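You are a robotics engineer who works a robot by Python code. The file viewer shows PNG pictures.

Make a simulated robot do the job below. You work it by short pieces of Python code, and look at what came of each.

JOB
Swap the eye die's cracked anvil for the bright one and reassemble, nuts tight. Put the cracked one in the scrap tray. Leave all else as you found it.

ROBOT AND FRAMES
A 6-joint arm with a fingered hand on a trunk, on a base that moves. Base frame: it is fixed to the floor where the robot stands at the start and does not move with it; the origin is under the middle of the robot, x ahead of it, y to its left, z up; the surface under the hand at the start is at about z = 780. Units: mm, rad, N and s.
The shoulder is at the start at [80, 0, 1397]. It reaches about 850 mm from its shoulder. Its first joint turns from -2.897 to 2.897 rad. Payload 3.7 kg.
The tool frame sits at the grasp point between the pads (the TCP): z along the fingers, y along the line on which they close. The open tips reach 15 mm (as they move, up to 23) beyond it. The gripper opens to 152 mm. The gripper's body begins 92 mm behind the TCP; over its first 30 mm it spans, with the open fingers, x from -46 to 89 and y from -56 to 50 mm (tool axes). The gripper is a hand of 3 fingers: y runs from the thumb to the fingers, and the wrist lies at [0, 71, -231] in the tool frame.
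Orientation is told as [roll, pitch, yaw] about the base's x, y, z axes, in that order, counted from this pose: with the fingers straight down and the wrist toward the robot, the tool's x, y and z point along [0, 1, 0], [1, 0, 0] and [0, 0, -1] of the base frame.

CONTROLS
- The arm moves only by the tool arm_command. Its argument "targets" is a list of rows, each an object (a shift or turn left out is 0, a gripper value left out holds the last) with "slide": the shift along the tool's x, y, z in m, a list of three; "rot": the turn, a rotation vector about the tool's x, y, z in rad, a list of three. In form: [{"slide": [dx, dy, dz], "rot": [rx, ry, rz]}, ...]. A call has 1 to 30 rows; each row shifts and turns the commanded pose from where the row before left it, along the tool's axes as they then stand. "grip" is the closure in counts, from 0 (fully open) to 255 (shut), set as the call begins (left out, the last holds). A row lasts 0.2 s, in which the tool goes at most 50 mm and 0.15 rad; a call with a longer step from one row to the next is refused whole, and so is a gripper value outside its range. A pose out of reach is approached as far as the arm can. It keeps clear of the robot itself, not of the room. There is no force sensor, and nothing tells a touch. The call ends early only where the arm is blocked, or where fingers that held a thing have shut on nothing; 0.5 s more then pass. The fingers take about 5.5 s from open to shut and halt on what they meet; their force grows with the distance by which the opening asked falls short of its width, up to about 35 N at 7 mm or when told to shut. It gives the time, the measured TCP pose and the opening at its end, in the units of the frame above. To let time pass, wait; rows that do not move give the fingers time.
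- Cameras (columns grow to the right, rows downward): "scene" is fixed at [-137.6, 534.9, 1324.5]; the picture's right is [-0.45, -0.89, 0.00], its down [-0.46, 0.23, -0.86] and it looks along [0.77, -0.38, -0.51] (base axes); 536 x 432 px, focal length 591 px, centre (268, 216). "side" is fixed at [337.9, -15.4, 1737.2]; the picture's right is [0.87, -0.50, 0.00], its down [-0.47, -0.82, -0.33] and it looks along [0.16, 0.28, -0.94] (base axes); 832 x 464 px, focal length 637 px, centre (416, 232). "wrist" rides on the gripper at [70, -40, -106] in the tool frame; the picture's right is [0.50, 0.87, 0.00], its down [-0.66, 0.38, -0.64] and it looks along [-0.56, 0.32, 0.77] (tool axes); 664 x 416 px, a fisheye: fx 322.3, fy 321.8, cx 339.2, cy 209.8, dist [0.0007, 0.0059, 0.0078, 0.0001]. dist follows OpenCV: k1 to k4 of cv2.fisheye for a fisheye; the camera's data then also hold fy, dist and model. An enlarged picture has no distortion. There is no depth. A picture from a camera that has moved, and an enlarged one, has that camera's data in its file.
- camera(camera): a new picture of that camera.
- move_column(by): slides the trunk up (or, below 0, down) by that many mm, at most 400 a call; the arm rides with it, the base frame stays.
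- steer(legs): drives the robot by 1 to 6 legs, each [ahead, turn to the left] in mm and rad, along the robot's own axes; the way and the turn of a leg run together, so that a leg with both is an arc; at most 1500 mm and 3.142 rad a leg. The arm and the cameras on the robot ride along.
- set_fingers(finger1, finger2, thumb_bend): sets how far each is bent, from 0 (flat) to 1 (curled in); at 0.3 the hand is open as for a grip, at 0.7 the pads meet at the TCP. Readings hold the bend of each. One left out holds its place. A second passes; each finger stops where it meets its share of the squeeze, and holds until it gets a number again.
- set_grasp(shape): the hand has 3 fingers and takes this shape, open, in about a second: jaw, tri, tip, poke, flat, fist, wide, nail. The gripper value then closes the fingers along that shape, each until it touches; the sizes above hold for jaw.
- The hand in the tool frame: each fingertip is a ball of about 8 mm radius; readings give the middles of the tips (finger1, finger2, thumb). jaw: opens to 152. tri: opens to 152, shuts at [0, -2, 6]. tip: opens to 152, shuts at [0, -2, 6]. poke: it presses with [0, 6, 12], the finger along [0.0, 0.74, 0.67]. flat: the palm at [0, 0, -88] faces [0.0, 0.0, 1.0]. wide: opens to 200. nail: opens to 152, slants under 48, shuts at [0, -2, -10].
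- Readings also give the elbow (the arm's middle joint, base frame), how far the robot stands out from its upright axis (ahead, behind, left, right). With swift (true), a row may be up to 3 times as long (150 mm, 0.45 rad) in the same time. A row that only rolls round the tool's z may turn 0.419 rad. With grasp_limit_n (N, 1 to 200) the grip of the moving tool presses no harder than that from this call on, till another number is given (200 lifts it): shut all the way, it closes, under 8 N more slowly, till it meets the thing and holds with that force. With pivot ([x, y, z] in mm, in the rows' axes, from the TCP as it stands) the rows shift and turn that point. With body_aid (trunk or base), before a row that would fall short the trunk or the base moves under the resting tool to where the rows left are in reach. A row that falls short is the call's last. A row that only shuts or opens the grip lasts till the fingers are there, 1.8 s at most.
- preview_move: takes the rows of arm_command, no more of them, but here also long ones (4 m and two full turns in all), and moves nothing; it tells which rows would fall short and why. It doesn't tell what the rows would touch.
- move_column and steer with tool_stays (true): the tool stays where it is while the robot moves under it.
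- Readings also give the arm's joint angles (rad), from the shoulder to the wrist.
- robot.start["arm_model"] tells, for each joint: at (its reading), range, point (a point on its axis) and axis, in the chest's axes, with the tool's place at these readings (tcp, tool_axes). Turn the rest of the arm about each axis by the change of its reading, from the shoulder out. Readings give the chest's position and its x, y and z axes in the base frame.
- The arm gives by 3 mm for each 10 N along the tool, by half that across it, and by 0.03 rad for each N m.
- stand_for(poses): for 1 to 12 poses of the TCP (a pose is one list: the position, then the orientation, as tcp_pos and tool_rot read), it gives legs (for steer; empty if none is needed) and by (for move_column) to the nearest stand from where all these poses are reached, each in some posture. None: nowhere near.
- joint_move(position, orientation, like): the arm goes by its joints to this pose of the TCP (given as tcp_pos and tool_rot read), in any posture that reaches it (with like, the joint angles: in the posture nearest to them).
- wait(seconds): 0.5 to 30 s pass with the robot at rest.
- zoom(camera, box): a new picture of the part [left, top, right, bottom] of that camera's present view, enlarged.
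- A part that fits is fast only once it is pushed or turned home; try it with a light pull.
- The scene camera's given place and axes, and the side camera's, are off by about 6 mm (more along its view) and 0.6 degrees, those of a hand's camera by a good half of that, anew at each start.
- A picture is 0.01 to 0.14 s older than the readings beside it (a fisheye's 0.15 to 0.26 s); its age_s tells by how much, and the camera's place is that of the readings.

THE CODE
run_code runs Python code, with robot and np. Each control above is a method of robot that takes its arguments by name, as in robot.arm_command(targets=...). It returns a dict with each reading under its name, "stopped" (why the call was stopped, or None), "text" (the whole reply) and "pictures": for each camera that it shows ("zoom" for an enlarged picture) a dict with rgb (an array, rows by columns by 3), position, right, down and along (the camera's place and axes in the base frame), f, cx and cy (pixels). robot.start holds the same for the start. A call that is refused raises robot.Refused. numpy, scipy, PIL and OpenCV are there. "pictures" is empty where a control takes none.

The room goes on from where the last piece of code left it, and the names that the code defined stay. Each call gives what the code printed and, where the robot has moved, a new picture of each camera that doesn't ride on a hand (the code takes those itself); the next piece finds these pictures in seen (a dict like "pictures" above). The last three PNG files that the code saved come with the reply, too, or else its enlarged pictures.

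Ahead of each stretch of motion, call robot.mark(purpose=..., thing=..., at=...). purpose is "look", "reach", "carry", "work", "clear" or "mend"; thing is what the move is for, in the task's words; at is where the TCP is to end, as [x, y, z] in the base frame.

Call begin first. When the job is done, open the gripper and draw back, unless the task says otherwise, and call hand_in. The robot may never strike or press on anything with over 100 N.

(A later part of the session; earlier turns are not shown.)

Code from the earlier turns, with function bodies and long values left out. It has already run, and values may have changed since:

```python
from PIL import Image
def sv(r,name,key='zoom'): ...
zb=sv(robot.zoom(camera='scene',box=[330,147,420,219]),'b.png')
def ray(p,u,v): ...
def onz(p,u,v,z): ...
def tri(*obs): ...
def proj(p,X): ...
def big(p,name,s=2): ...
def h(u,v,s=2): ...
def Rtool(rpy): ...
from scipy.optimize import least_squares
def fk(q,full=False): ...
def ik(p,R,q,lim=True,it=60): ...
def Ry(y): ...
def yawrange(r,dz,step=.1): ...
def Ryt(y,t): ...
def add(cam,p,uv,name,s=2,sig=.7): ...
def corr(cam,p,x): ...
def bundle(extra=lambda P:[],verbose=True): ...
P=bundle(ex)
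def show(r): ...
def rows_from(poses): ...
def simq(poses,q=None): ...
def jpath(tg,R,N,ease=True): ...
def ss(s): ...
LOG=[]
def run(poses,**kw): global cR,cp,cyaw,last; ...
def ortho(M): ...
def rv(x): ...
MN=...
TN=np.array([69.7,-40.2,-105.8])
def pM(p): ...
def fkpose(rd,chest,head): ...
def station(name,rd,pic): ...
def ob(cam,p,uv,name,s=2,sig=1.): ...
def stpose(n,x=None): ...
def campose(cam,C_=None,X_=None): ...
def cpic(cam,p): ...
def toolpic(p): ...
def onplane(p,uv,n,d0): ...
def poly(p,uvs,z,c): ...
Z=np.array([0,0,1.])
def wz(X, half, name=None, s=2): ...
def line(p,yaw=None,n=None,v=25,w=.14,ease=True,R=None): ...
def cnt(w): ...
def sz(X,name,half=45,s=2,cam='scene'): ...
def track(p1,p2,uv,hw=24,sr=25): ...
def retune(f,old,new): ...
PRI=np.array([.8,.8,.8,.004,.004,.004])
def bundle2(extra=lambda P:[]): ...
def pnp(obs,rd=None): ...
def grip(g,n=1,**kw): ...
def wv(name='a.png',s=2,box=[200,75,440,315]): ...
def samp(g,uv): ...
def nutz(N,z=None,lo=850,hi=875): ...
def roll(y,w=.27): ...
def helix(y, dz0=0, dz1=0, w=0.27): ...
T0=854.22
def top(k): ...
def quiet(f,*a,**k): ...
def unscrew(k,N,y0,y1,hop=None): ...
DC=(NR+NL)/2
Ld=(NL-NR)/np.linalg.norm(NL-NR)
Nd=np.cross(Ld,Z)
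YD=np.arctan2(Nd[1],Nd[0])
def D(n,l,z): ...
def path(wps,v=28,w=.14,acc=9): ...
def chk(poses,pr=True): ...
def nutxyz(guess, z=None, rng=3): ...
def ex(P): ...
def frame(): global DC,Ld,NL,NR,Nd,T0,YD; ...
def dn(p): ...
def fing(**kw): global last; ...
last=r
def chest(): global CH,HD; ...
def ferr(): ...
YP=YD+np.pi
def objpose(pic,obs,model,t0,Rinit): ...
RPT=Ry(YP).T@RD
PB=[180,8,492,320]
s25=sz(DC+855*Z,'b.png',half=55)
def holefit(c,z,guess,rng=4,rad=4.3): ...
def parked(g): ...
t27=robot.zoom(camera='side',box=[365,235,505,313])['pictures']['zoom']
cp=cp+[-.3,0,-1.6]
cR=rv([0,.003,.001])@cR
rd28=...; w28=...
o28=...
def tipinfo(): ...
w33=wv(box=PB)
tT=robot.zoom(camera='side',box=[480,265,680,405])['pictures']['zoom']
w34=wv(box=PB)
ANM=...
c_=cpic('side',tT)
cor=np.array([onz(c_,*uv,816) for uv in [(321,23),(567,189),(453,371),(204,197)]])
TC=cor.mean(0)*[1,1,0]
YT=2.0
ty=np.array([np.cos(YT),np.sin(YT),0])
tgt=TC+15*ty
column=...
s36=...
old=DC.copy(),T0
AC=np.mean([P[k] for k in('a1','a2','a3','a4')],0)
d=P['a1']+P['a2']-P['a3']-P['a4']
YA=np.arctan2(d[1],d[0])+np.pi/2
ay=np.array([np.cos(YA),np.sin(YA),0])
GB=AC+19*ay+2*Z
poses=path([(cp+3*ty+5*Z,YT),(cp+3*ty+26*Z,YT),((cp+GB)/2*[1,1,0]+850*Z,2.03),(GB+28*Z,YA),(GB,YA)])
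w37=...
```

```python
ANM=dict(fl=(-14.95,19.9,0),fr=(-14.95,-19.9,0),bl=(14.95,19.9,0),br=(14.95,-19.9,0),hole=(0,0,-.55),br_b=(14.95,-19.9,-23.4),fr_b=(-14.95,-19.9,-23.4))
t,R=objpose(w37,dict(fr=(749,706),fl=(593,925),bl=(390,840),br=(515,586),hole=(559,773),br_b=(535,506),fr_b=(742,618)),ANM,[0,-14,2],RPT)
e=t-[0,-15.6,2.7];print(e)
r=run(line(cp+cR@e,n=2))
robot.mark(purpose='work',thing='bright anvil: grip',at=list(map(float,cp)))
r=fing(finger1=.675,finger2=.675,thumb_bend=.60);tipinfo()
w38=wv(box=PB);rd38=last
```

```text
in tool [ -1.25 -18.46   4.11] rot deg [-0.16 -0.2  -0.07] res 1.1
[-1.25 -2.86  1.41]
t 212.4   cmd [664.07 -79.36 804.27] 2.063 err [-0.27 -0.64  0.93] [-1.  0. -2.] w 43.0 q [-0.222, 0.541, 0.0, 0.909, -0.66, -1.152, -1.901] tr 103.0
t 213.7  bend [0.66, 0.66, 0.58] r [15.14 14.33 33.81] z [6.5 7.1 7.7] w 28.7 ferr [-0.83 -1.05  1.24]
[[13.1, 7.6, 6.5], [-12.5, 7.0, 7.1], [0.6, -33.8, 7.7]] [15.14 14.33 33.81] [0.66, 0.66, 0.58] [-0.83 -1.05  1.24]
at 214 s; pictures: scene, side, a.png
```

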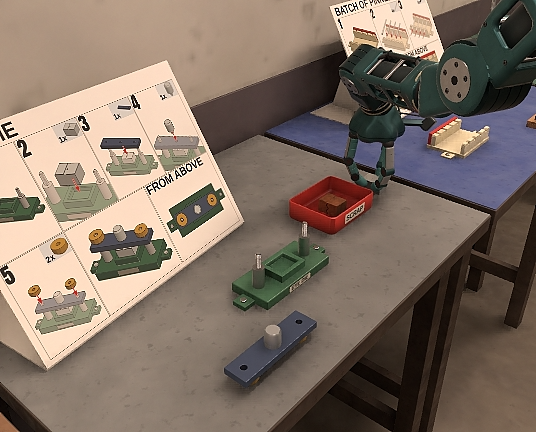

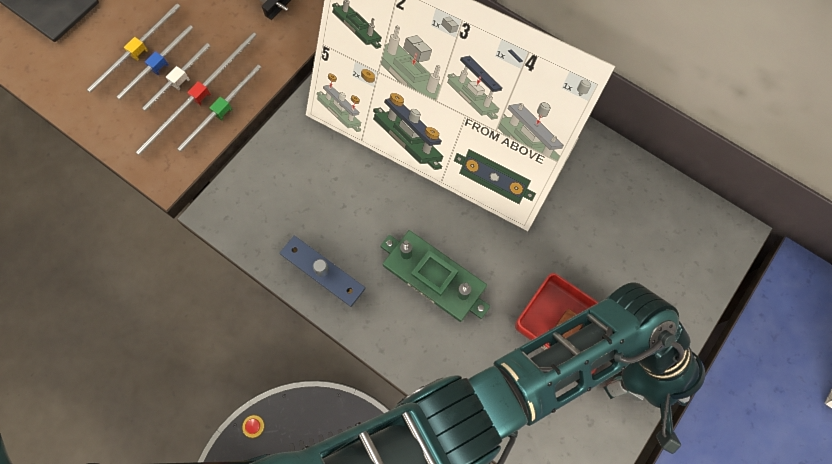

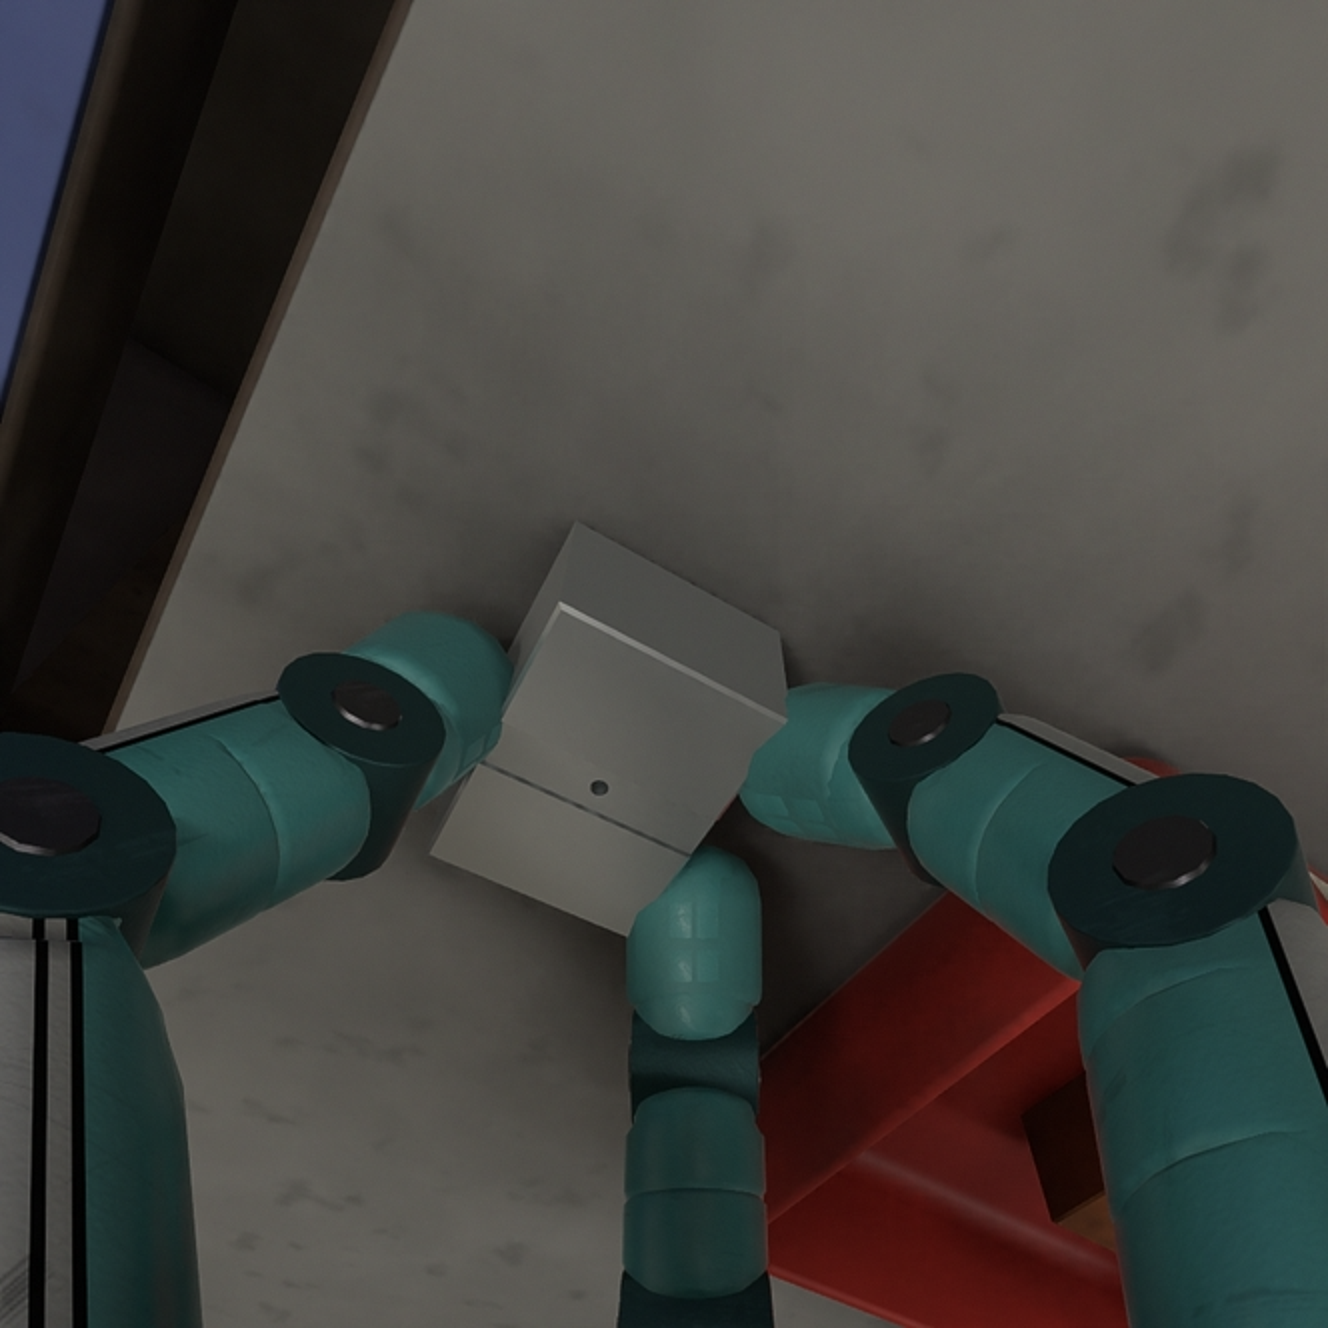

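```python
t,R=objpose(w38,dict(fr=(789,720),bl=(428,854),br=(561,602),hole=(599,788),br_b=(576,521),fr_b=(779,631)),ANM,[0,-14,2],RPT)
YP=YD+np.pi;HB=D(-13.6,0,836.3)
robot.mark(purpose='carry',thing='bright anvil',at=list(map(float,D(-13.6,0,825.5))))
r=column(86);tipinfo()
poses=path([(D(10,-90,893),3.05),(D(-12,-6,884),YP-.08),(HB+18*Z,YP),(HB,YP)])
if chk(poses,False) and last['grip_width']>25:
    r=run(poses);tipinfo();w39=wv(box=PB);rd39=last;s39=sz(D(-10,0,822),'b.png',half=30)
```

```text
in tool [ -0.04 -13.43   3.13] rot deg [-0.62 -0.43 -0.39] res 0.7
None [663.8, -78.7, 891.0] [664.07 -79.36 890.27] [-823.0, 17.0] [-0.18 -0.14  1.53]
[[12.6, 8.6, 5.7], [-12.5, 7.0, 7.1], [0.6, -33.8, 7.7]] [15.26 14.33 33.81] [0.66, 0.66, 0.58] [-0.18 -0.14  1.53]
18 rows ok q4min 0.94 q6min -1.16 |q7| 2.90
t 219.2   cmd [487.3  190.37 836.3 ] 3.548 err [-0.4   0.93  0.4 ] [-2.  1. -3.] w 28.3 q [-0.836, 0.035, 0.0, 1.461, -0.164, -0.817, -2.885] tr 17.0
[[12.6, 8.6, 5.7], [-12.5, 7.0, 7.1], [0.6, -33.8, 7.7]] [15.26 14.33 33.81] [0.66, 0.66, 0.58] [-0.32  0.1   1.22]
at 219 s; pictures: scene, side, a.png, b.png
```

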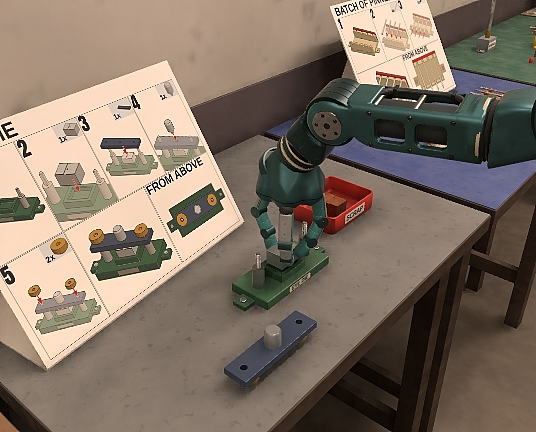

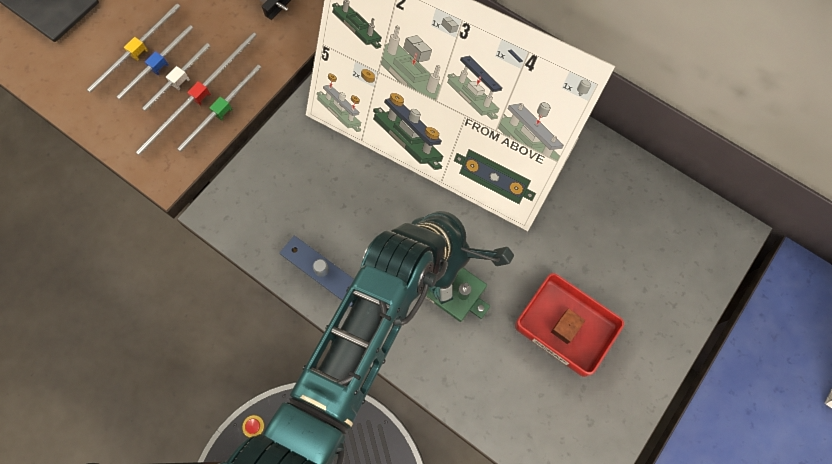

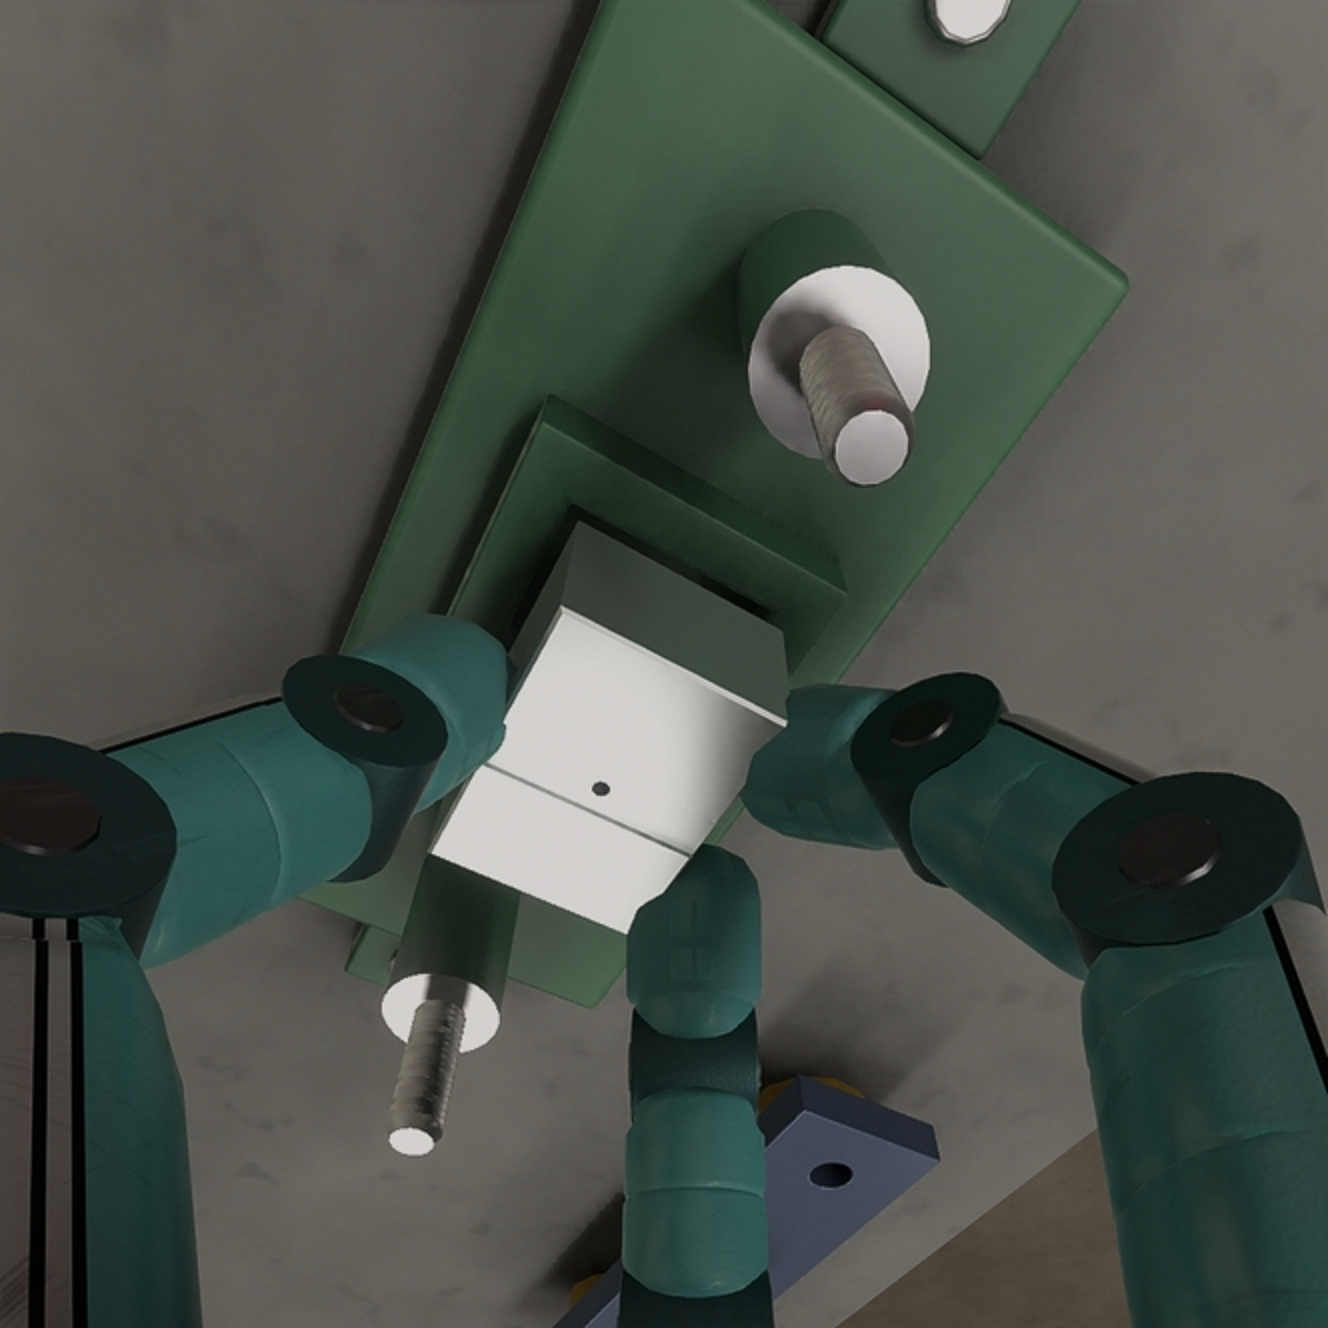

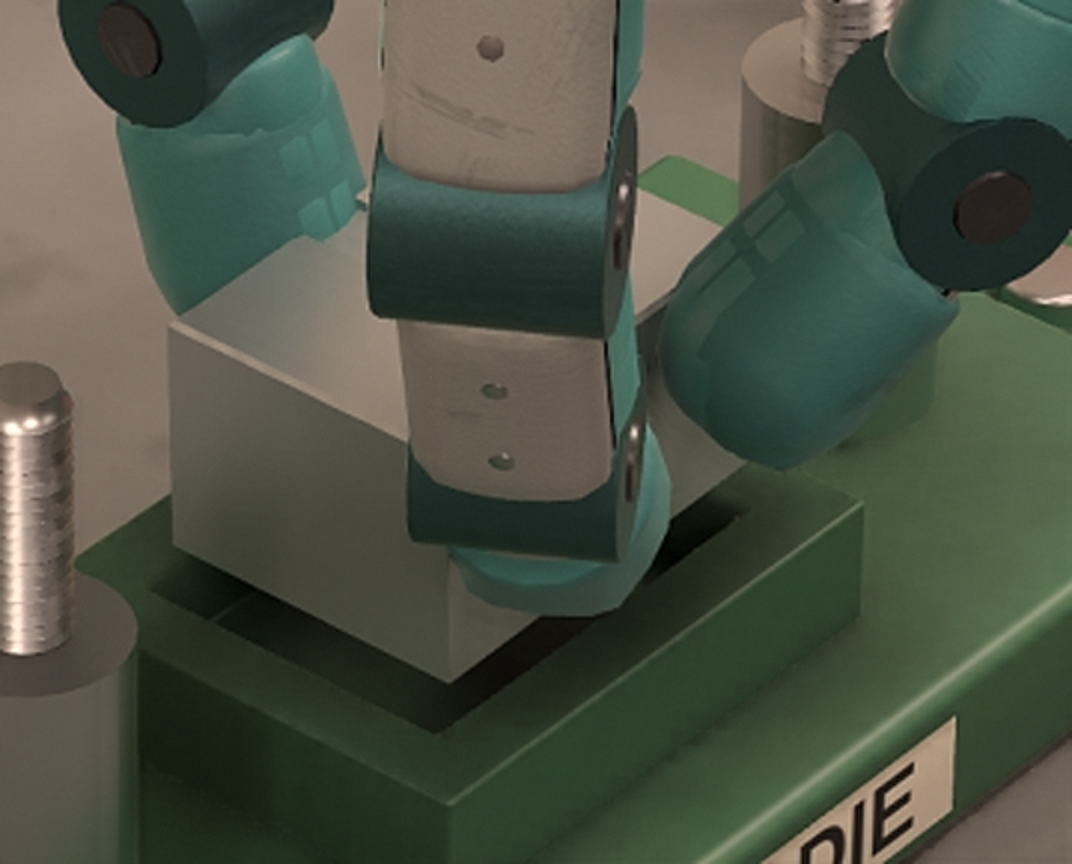

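```python
ANM.update(bl_b=(14.95,19.9,-23.4),fl_b=(-14.95,19.9,-23.4));RD=np.array([Nd,Ld,Z]).T
def joint(wpic,dieobs,objobs,spic,sobs,model,X0):
    rd=last;R0_=ortho(pM(wpic)@MN.T+Rtool(rd['tool_rot']));p0=(np.array(rd['tcp_pos'])+wpic['position']-R0_@TN)/2;tp=toolpic(wpic);sc=cpic('scene',spic)
    def res(x):
        R=rv(x[3:6])@R0_;p=p0+x[:3];Ro=RD@rv(x[9:]);W=lambda k:x[6:9]+Ro@model[k]
        return np.r_[np.ravel([proj(tp,R.T@(P[k]-p))[0]-h(*uv) for k,uv in dieobs.items()])/.7,np.ravel([proj(tp,R.T@(W(k)-p))[0]-h(*uv) for k,uv in objobs.items()])/.7,
          np.ravel([proj(sc,W(k))[0]-h(*uv) for k,uv in sobs.items()])/1.,x[:6]/PRI]
    s=least_squares(res,np.r_[np.zeros(6),X0,0,0,0],x_scale=[1,1,1,.01,.01,.01]*2);x=s.x
    print('hand',dn(p0+x[:3]),'cmd',dn(cp),'| obj',dn(x[6:9]),'rot(n,l,z) deg',np.degrees(x[9:]),'res',np.abs(s.fun[:-6]).max().round(1))
    return x[6:9],RD@rv(x[9:])
X,Ro=joint(w39,dict(studR=(871,447),studL=(412,1141),seat_br_b=(550,393),seat_br=(545,421),seat_fr=(848,594)),dict(fr=(789,722),bl=(430,853),br=(562,605),hole=(601,789),br_b=(579,521),fr_b=(782,631)),s39,dict(bl=(168,326),bl_b=(174,545),fl_b=(450,683)),ANM,DC+833*Z)
print('bottom centre',dn(X+Ro@[0,0,-23.4]))
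c_=cpic('scene',s39);print([(proj(c_,P[k])[0]+.5)*2-.5 for k in('seat_fl','seat_fr','studL')])
```

```text
hand [-14.13  -0.22 837.55] cmd [-13.6  -0.  836.3] | obj [ -0.84  -0.21 834.53] rot(n,l,z) deg [-0.92  0.47 -0.02] res 3.3
bottom centre [ -1.03  -0.59 811.13]
[array([450.82, 800.79]), array([861.65, 503.68]), array([ 22.75, 382.39])]
at 219 s; pictures: none, as the robot has not moved
```

```python
B=X+Ro@[0,0,-23.4];dR=rv(RD@np.radians([.5,-.3,0]))
R2=dR@cR;p2=B+dR@(cp-B)+.95*Nd+.5*Ld-3*Z
r=run([((cp+p2)/2,R2),(p2,R2)]);w40=wv(box=PB);s40=sz(D(-10,0,822),'b.png',half=30)
do=dict(studR=(871,447),studL=(412,1141),seat_br_b=(550,393),seat_br=(545,421),seat_fr=(848,594));oo=dict(fr=(789,722),bl=(430,853),br=(562,605),hole=(601,789),br_b=(579,521),fr_b=(782,631))
do2={k:track(w39,w40,uv,22 if k[:2]=='st' else 8) for k,uv in do.items()};print(do2,track(w39,w40,(601,789),8))
X,Ro=joint(w40,do2,oo,s40,{},ANM,DC+830*Z);print('bottom centre',dn(X+Ro@[0,0,-23.4]))
```

```text
t 219.9   cmd [487.94 190.96 833.24] 3.547 err [-1.04  0.44  1.16] [ 1. -2. -2.] w 28.3 q [-0.831, 0.031, 0.0, 1.452, -0.155, -0.792, -2.887] tr 17.0
{'studR': array([891.5 , 463.43], dtype=float32), 'studL': array([ 417.44, 1157.55], dtype=float32), 'seat_br_b': array([562.42, 402.08], dtype=float32), 'seat_br': array([556.7 , 429.39], dtype=float32), 'seat_fr': array([856.03, 601.01], dtype=float32)} [600.99 789.02]
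hand [-12.93   0.15 834.92] cmd [-12.78   0.28 833.24] | obj [  0.24   0.38 831.51] rot(n,l,z) deg [-0.24  0.67  0.29] res 3.3
bottom centre [ -0.04   0.28 808.11]
at 220 s; pictures: scene, side, a.png, b.png
```

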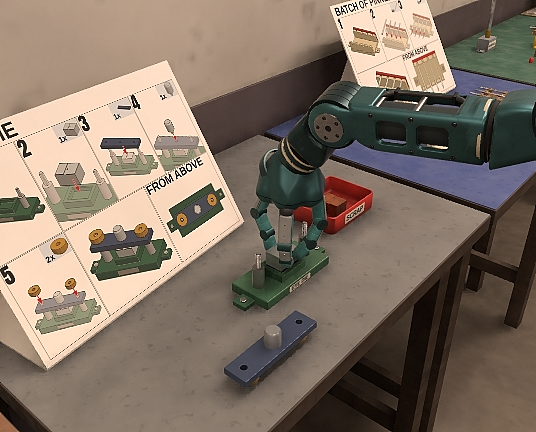

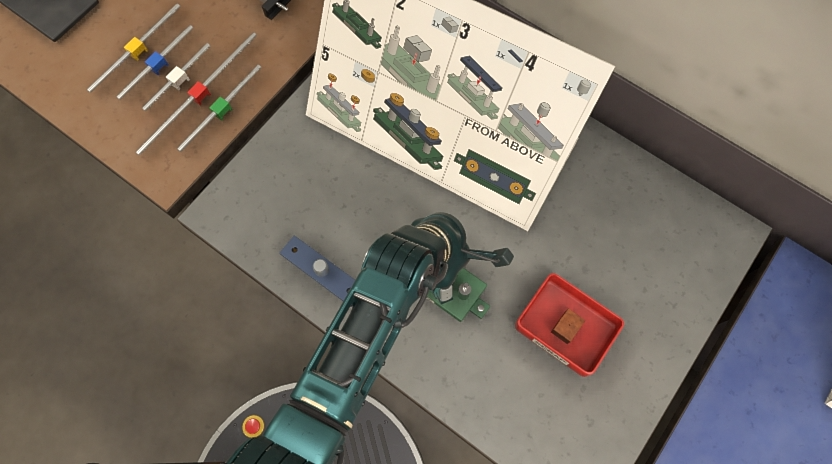

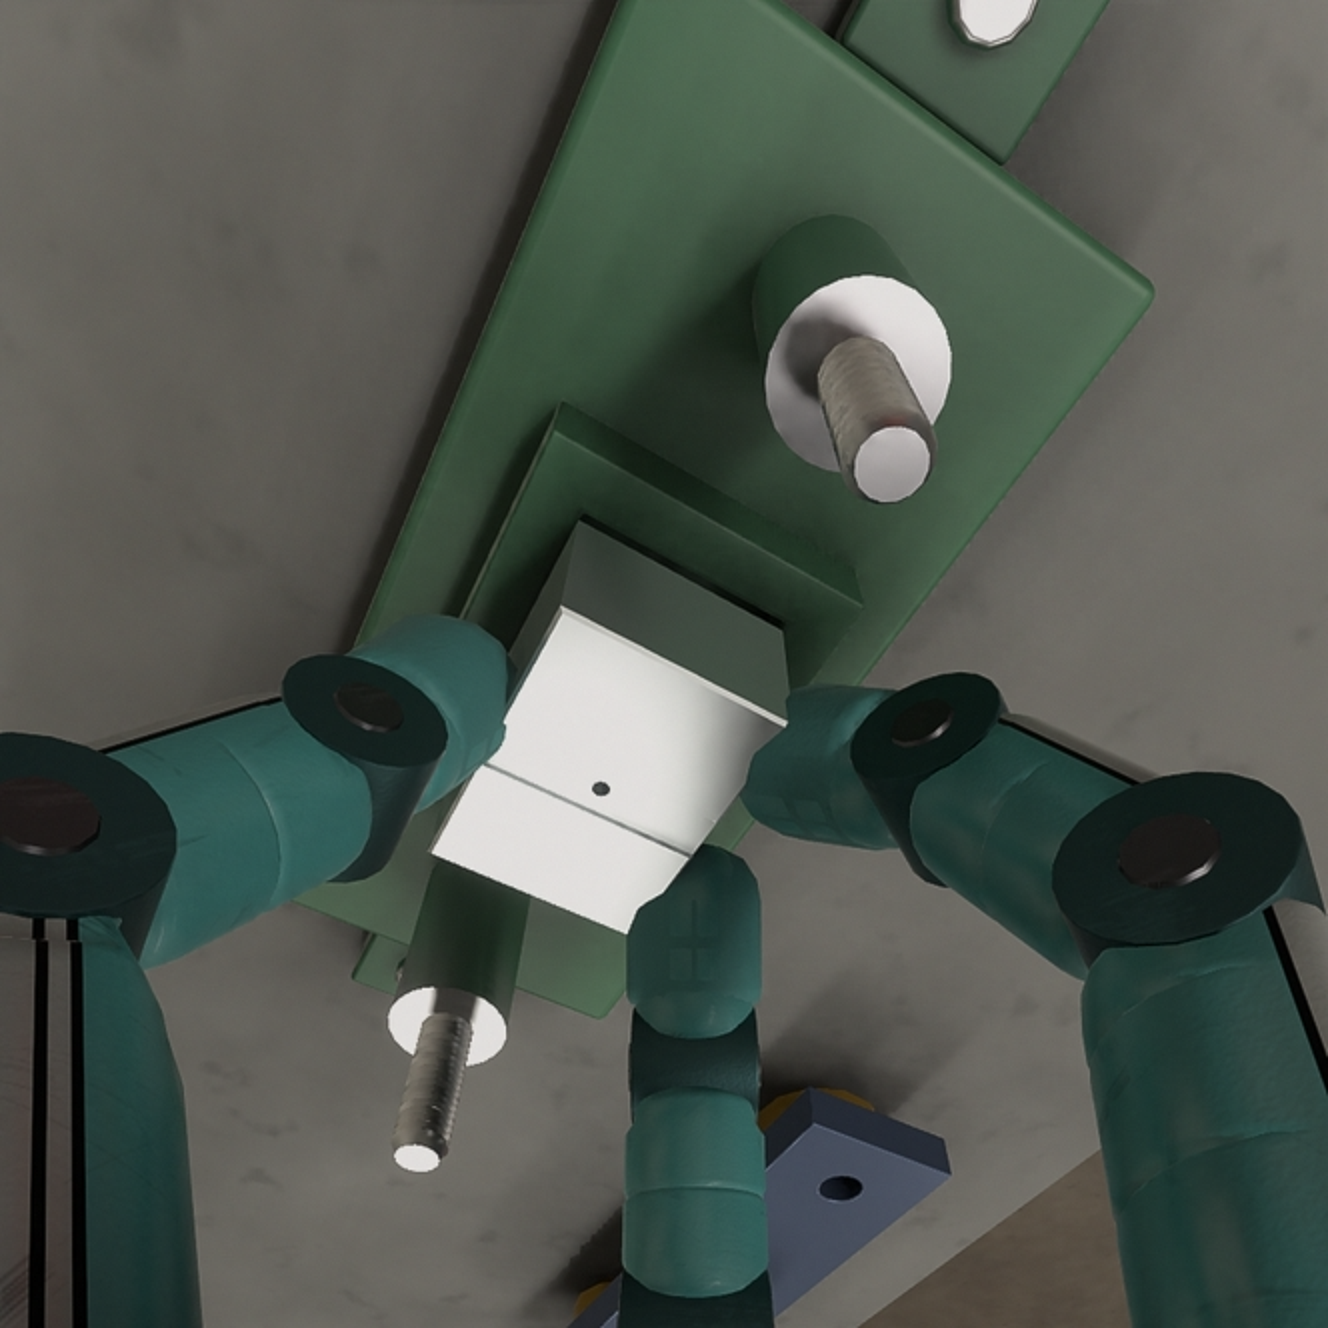

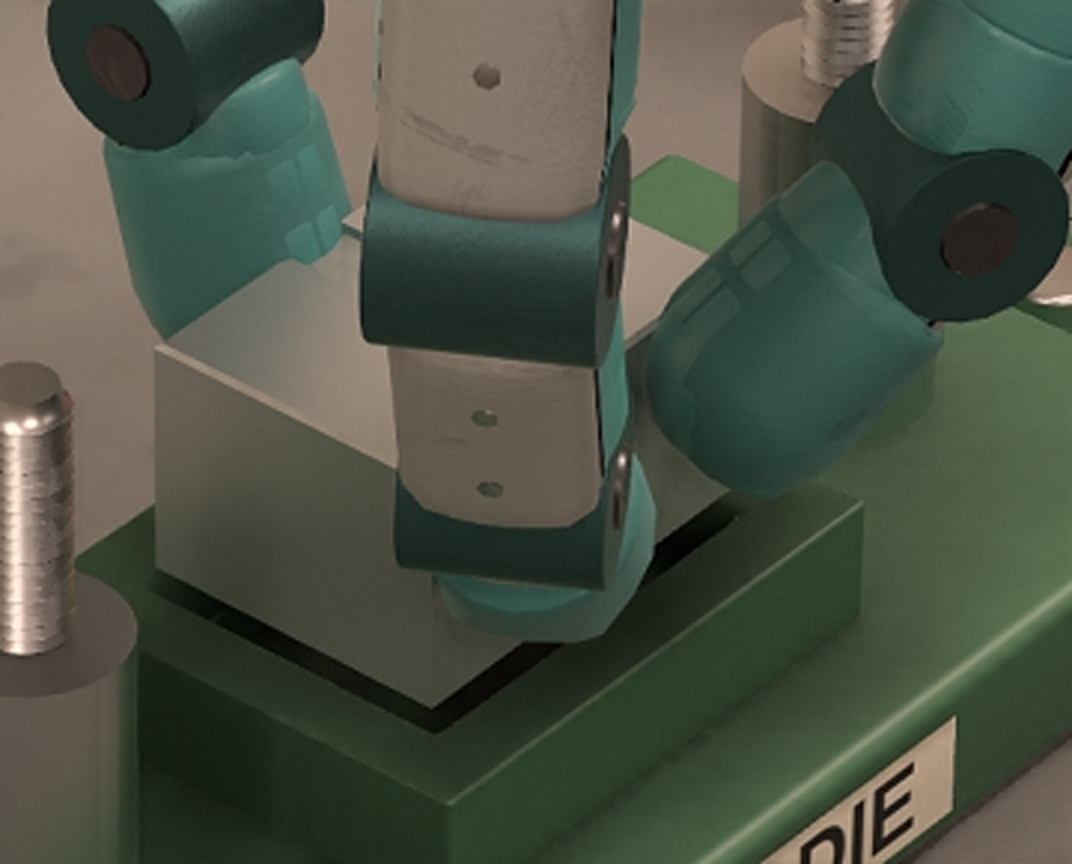

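```python
r=run(line(cp-5*Z-.2*Ld,n=3));tipinfo();w41=wv(None,box=PB);s41=sz(D(-10,0,822),None,half=30)
dd=track(s40,s41,(155,349),10)-[155,349];print('scene shift px',dd,'in hand',track(w40,w41,(601,789),8)-[601,789])
c_=cpic('scene',s41);print((proj(c_,P['o_bl'])[0]+.5)*2-.5)
if dd[1]>38:
    robot.mark(purpose='work',thing='bright anvil: press home in the seat',at=list(map(float,cp-6*Z)))
    r=run(line(cp-6*Z,n=3));tipinfo()
w42=wv(box=PB);s42=sz(D(-10,0,822),'b.png',half=30)
```

```text
t 220.9   cmd [488.02 190.77 828.24] 3.547 err [ 1.18 -0.77  2.56] [ 3. -6. -0.] w 28.0 q [-0.836, 0.037, 0.0, 1.435, -0.173, -0.784, -2.876] tr 17.0
[[12.7, 7.3, 6.4], [-12.5, 7.0, 7.1], [0.6, -33.8, 7.7]] [14.65 14.33 33.81] [0.66, 0.66, 0.58] [ 0.54 -0.04  3.88]
scene shift px [ 5.1  18.87] in hand [0.31 1.71]
[162.59 430.92]
at 221 s; pictures: scene, side, a.png, b.png
```

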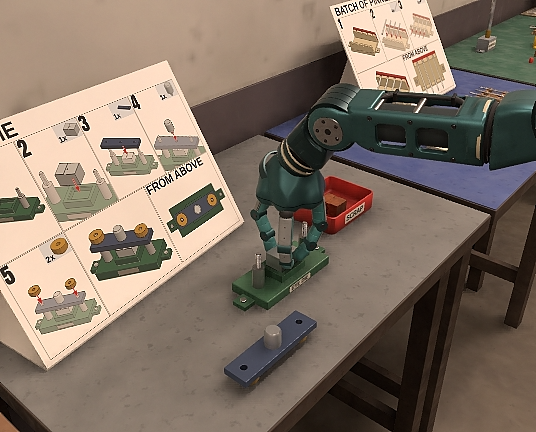

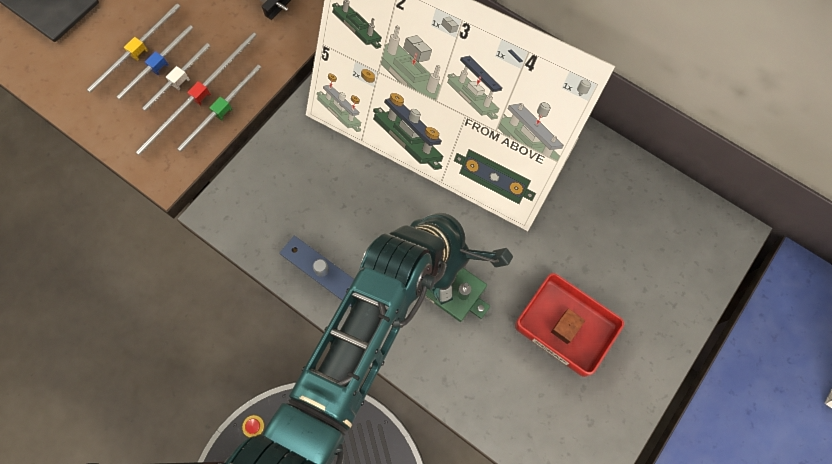

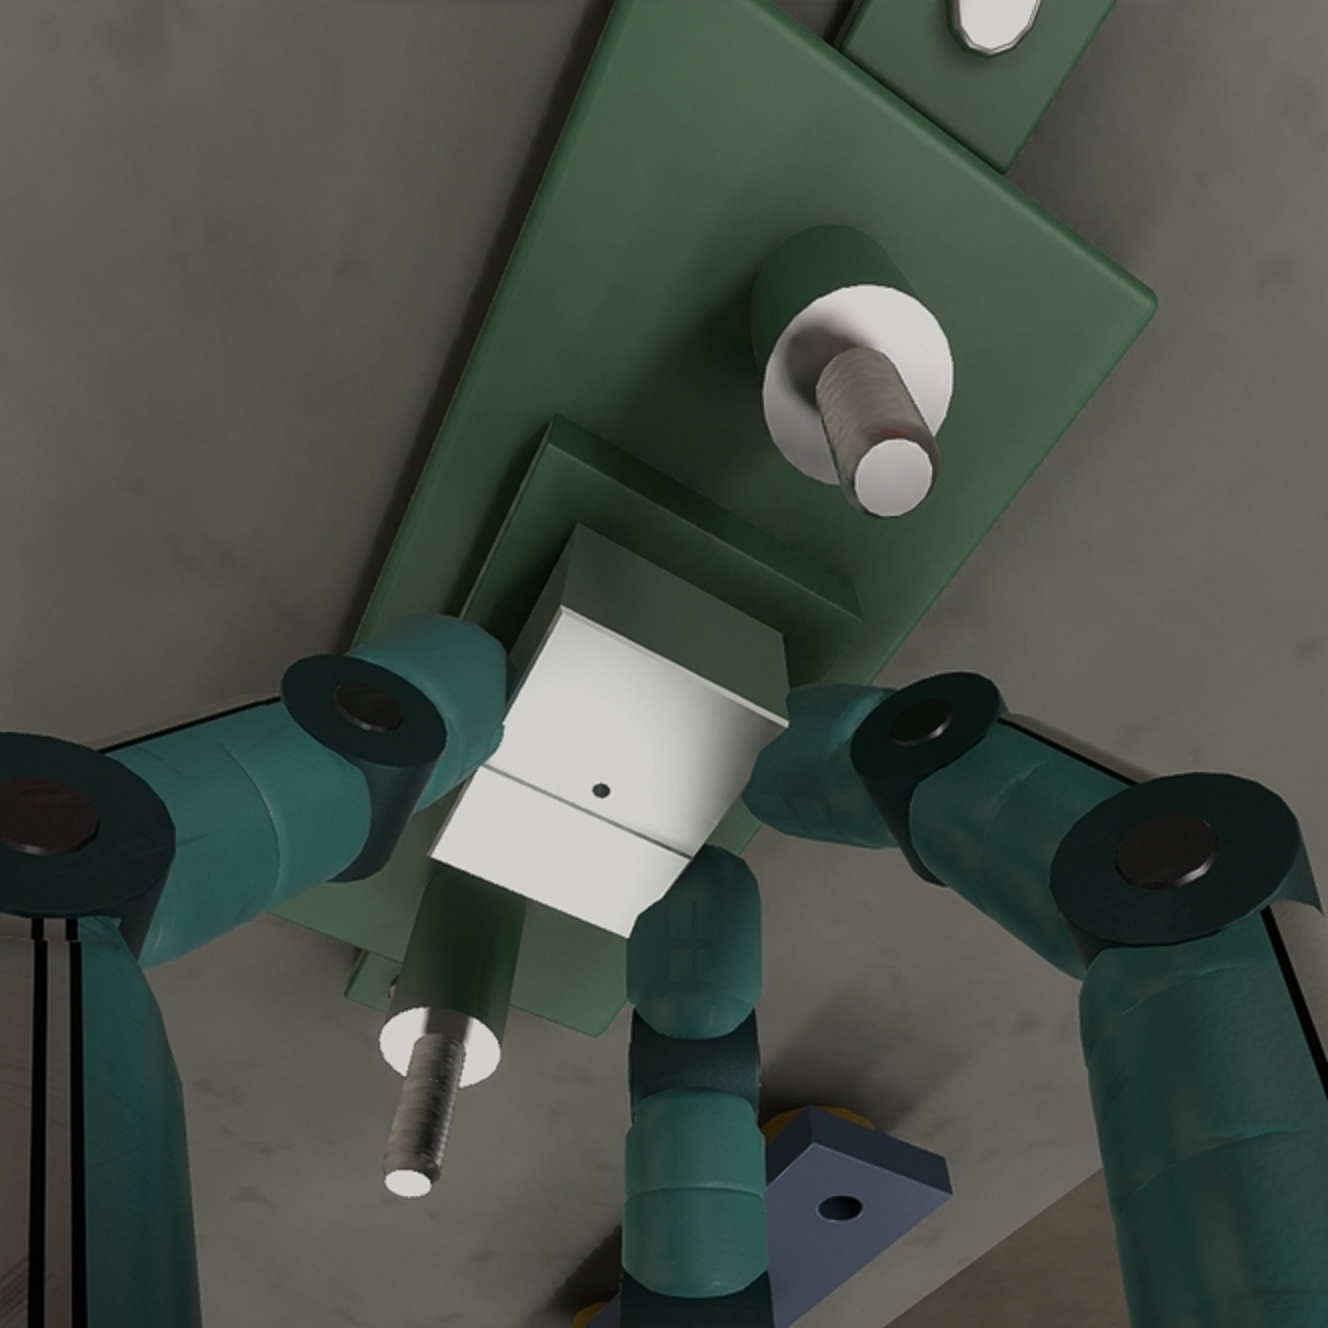

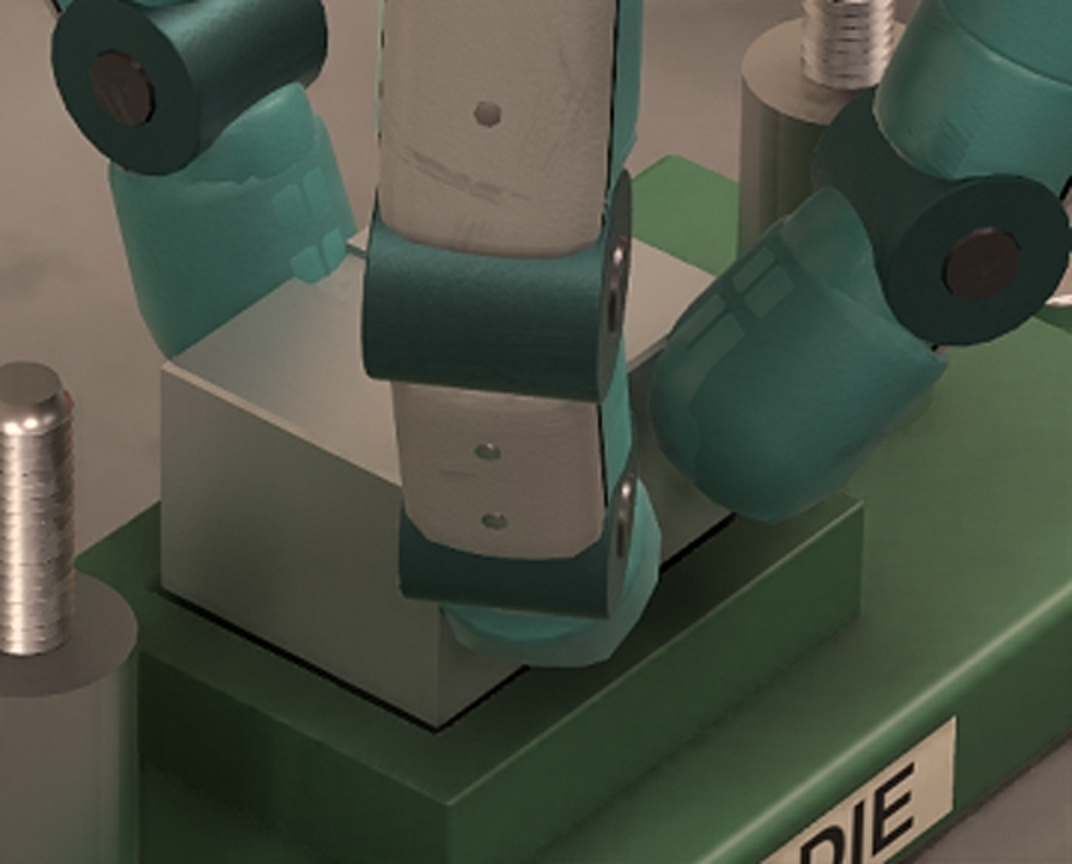

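```python
r=run([(cp+1.8*Z+.3*Ld,cR),(cp+1.8*Z+.8*Ld,cR),(cp+.5*Z+.8*Ld,cR)]);tipinfo()
w43=wv(box=[260,100,400,240]);s43=sz(D(-10,0,822),'b.png',half=30)
print(track(s40,s43,(155,349),10)-[155,349])
```

```text
t 221.6   cmd [487.71 191.51 828.74] 3.547 err [ 1.29 -1.41  1.96] [-1. -7. -1.] w 28.0 q [-0.838, 0.035, 0.0, 1.438, -0.175, -0.787, -2.875] tr 17.0
[[13.8, 7.6, 6.3], [-13.0, 8.2, 7.4], [-0.2, -32.8, 7.8]] [15.75 15.37 32.8 ] [0.66, 0.66, 0.58] [-0.21 -1.08  3.42]
[ 6.52 19.99]
at 222 s; pictures: scene, side, a.png, b.png
```

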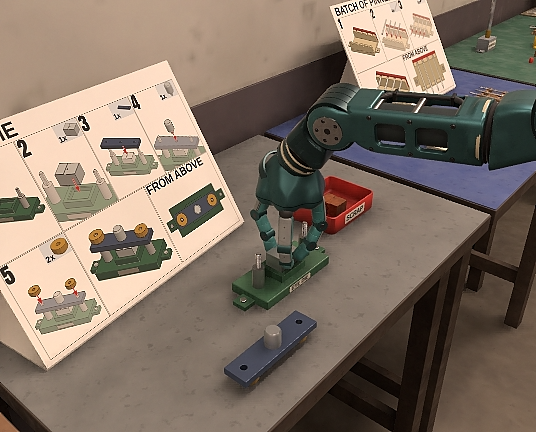

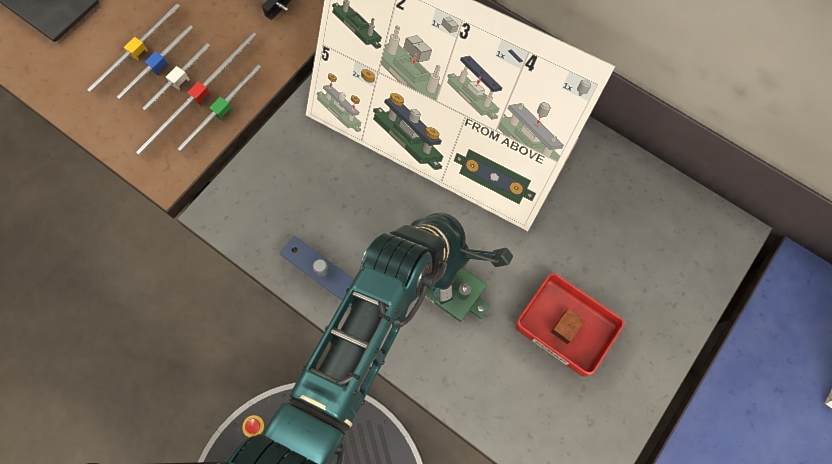

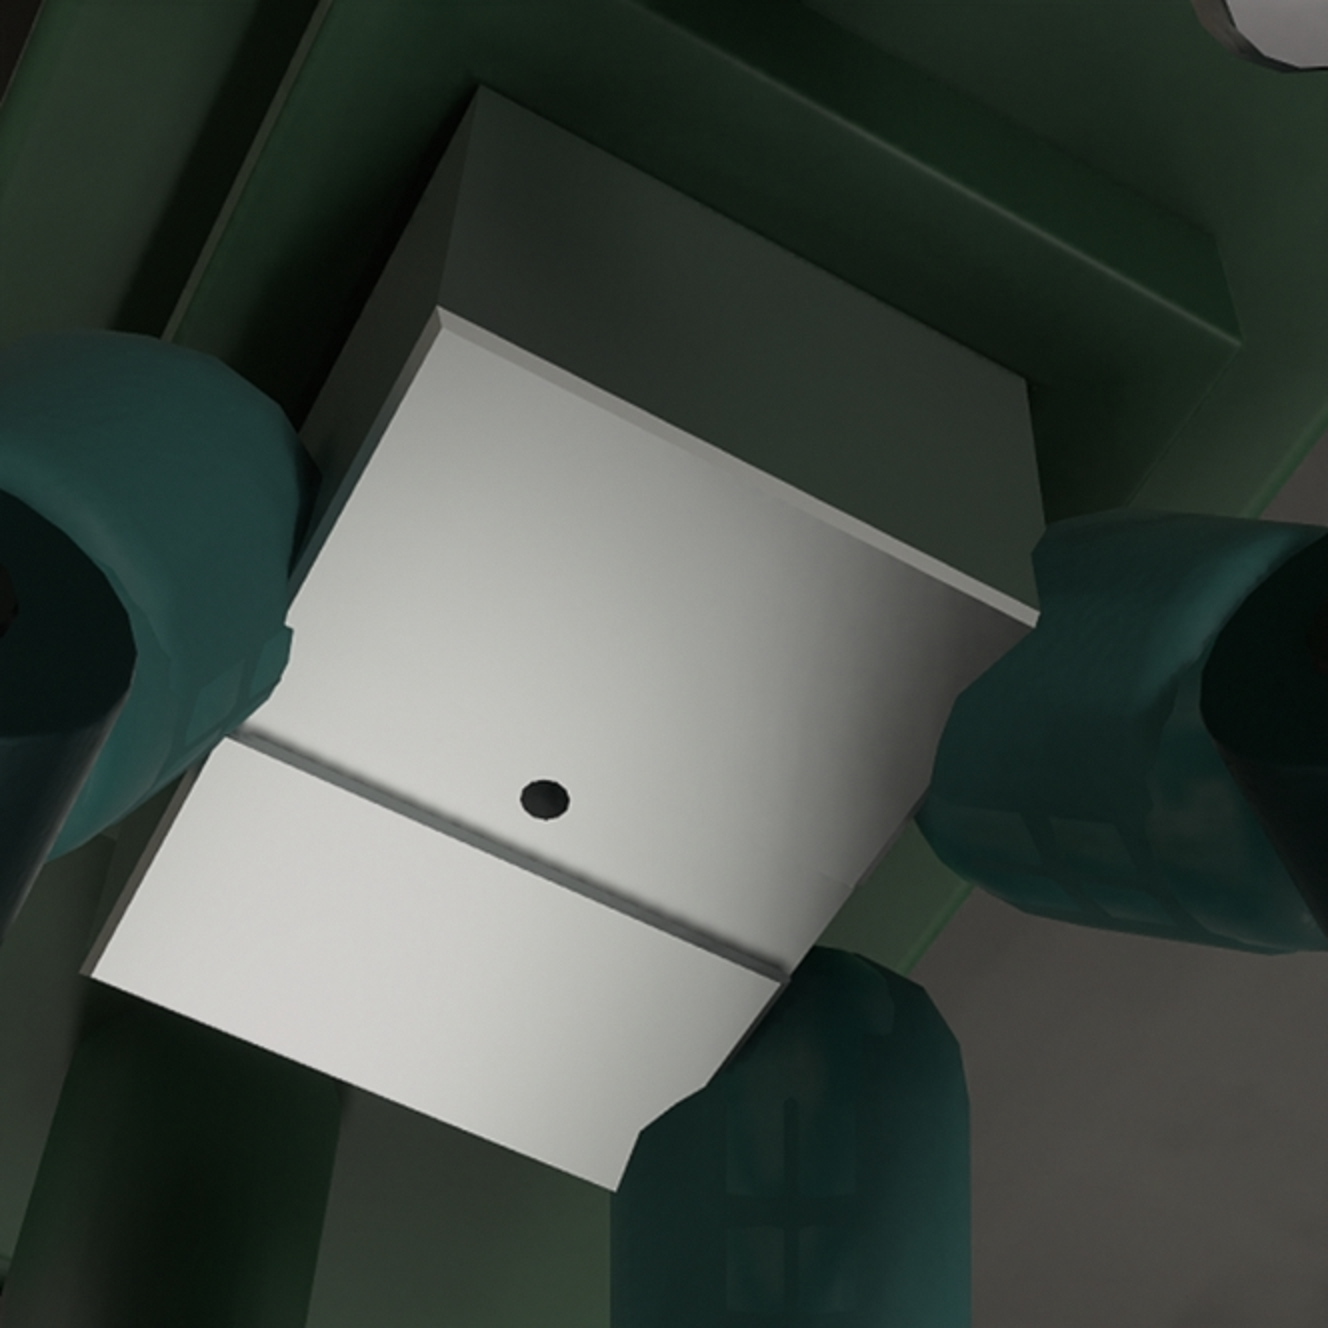

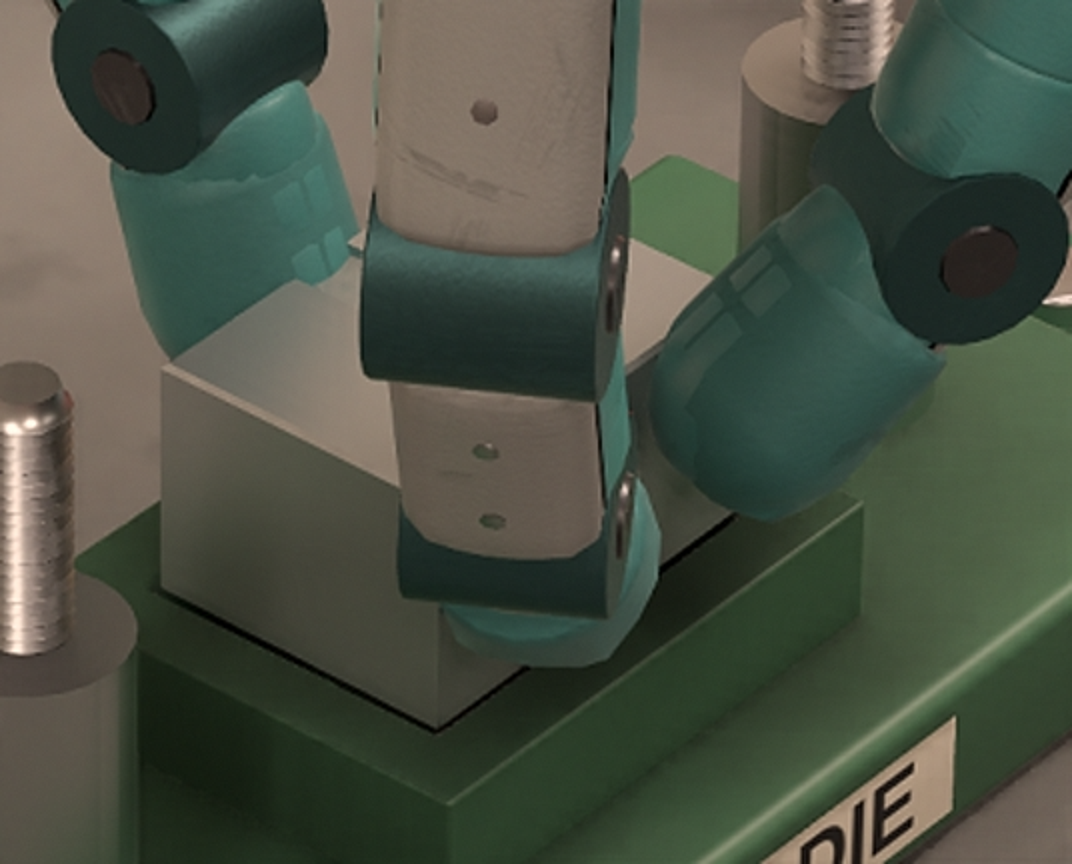

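```python
do42=dict(studR=(894,477),studL=(408,1183),seat_br_b=(556,413),seat_br=(550,442),seat_fr=(863,619))
oo42=dict(fr=(790,722),bl=(428,856),br=(562,605),hole=(601,791),fl=(629,938))
X,Ro=joint(w42,do42,oo42,s42,dict(bl=(162,369),bl_b=(163,589),fl_b=(439,725)),ANM,DC+830*Z);print('bottom centre',dn(X+Ro@[0,0,-23.4]))
sv_=last;last=rd28
X,Ro=joint(w28,{k:o28[k] for k in do42},dict(fr=(775,717),bl=(414,849),br=(544,598),hole=(585,785),fl=(616,935)),s25,dict(bl=(380,636),fl=(533,709),fr=(695,596)),ANM,DC+823*Z);print('old',dn(X+Ro@[0,0,-23.4]))
last=sv_
def enh(p,name,box,s=4,gain=3):
    a=p['rgb'][box[1]:box[3],box[0]:box[2]].astype(float);a=255*np.clip(a/255*gain,0,1)**.7
    Image.fromarray(a.astype(np.uint8)).resize((a.shape[1]*s,a.shape[0]*s),Image.BICUBIC).save(name)
def avg(cam,box,n=6):
    ps=[robot.zoom(camera=cam,box=box)['pictures']['zoom'] for _ in range(n)];return dict(ps[0],rgb=np.mean([p['rgb'] for p in ps],0))
wa=avg('wrist',[285,85,395,195]);enh(wa,'a.png',[0,0,664,450],2,4)
enh(s43,'b.png',[50,220,450,420],3,3)
```

```text
hand [-13.13  -0.13 831.06] cmd [-12.78   0.88 828.74] | obj [  0.46  -0.64 829.23] rot(n,l,z) deg [-1.15 -0.43  0.13] res 2.8
bottom centre [  0.64  -1.12 805.83]
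hand [-15.39  -0.32 825.5 ] cmd [-12.78   0.88 828.74] | obj [ -0.06   0.01 822.6 ] rot(n,l,z) deg [ 0.26  0.32 -0.  ] res 1.6
old [ -0.19   0.12 799.2 ]
at 222 s; pictures: a.png, b.png
```

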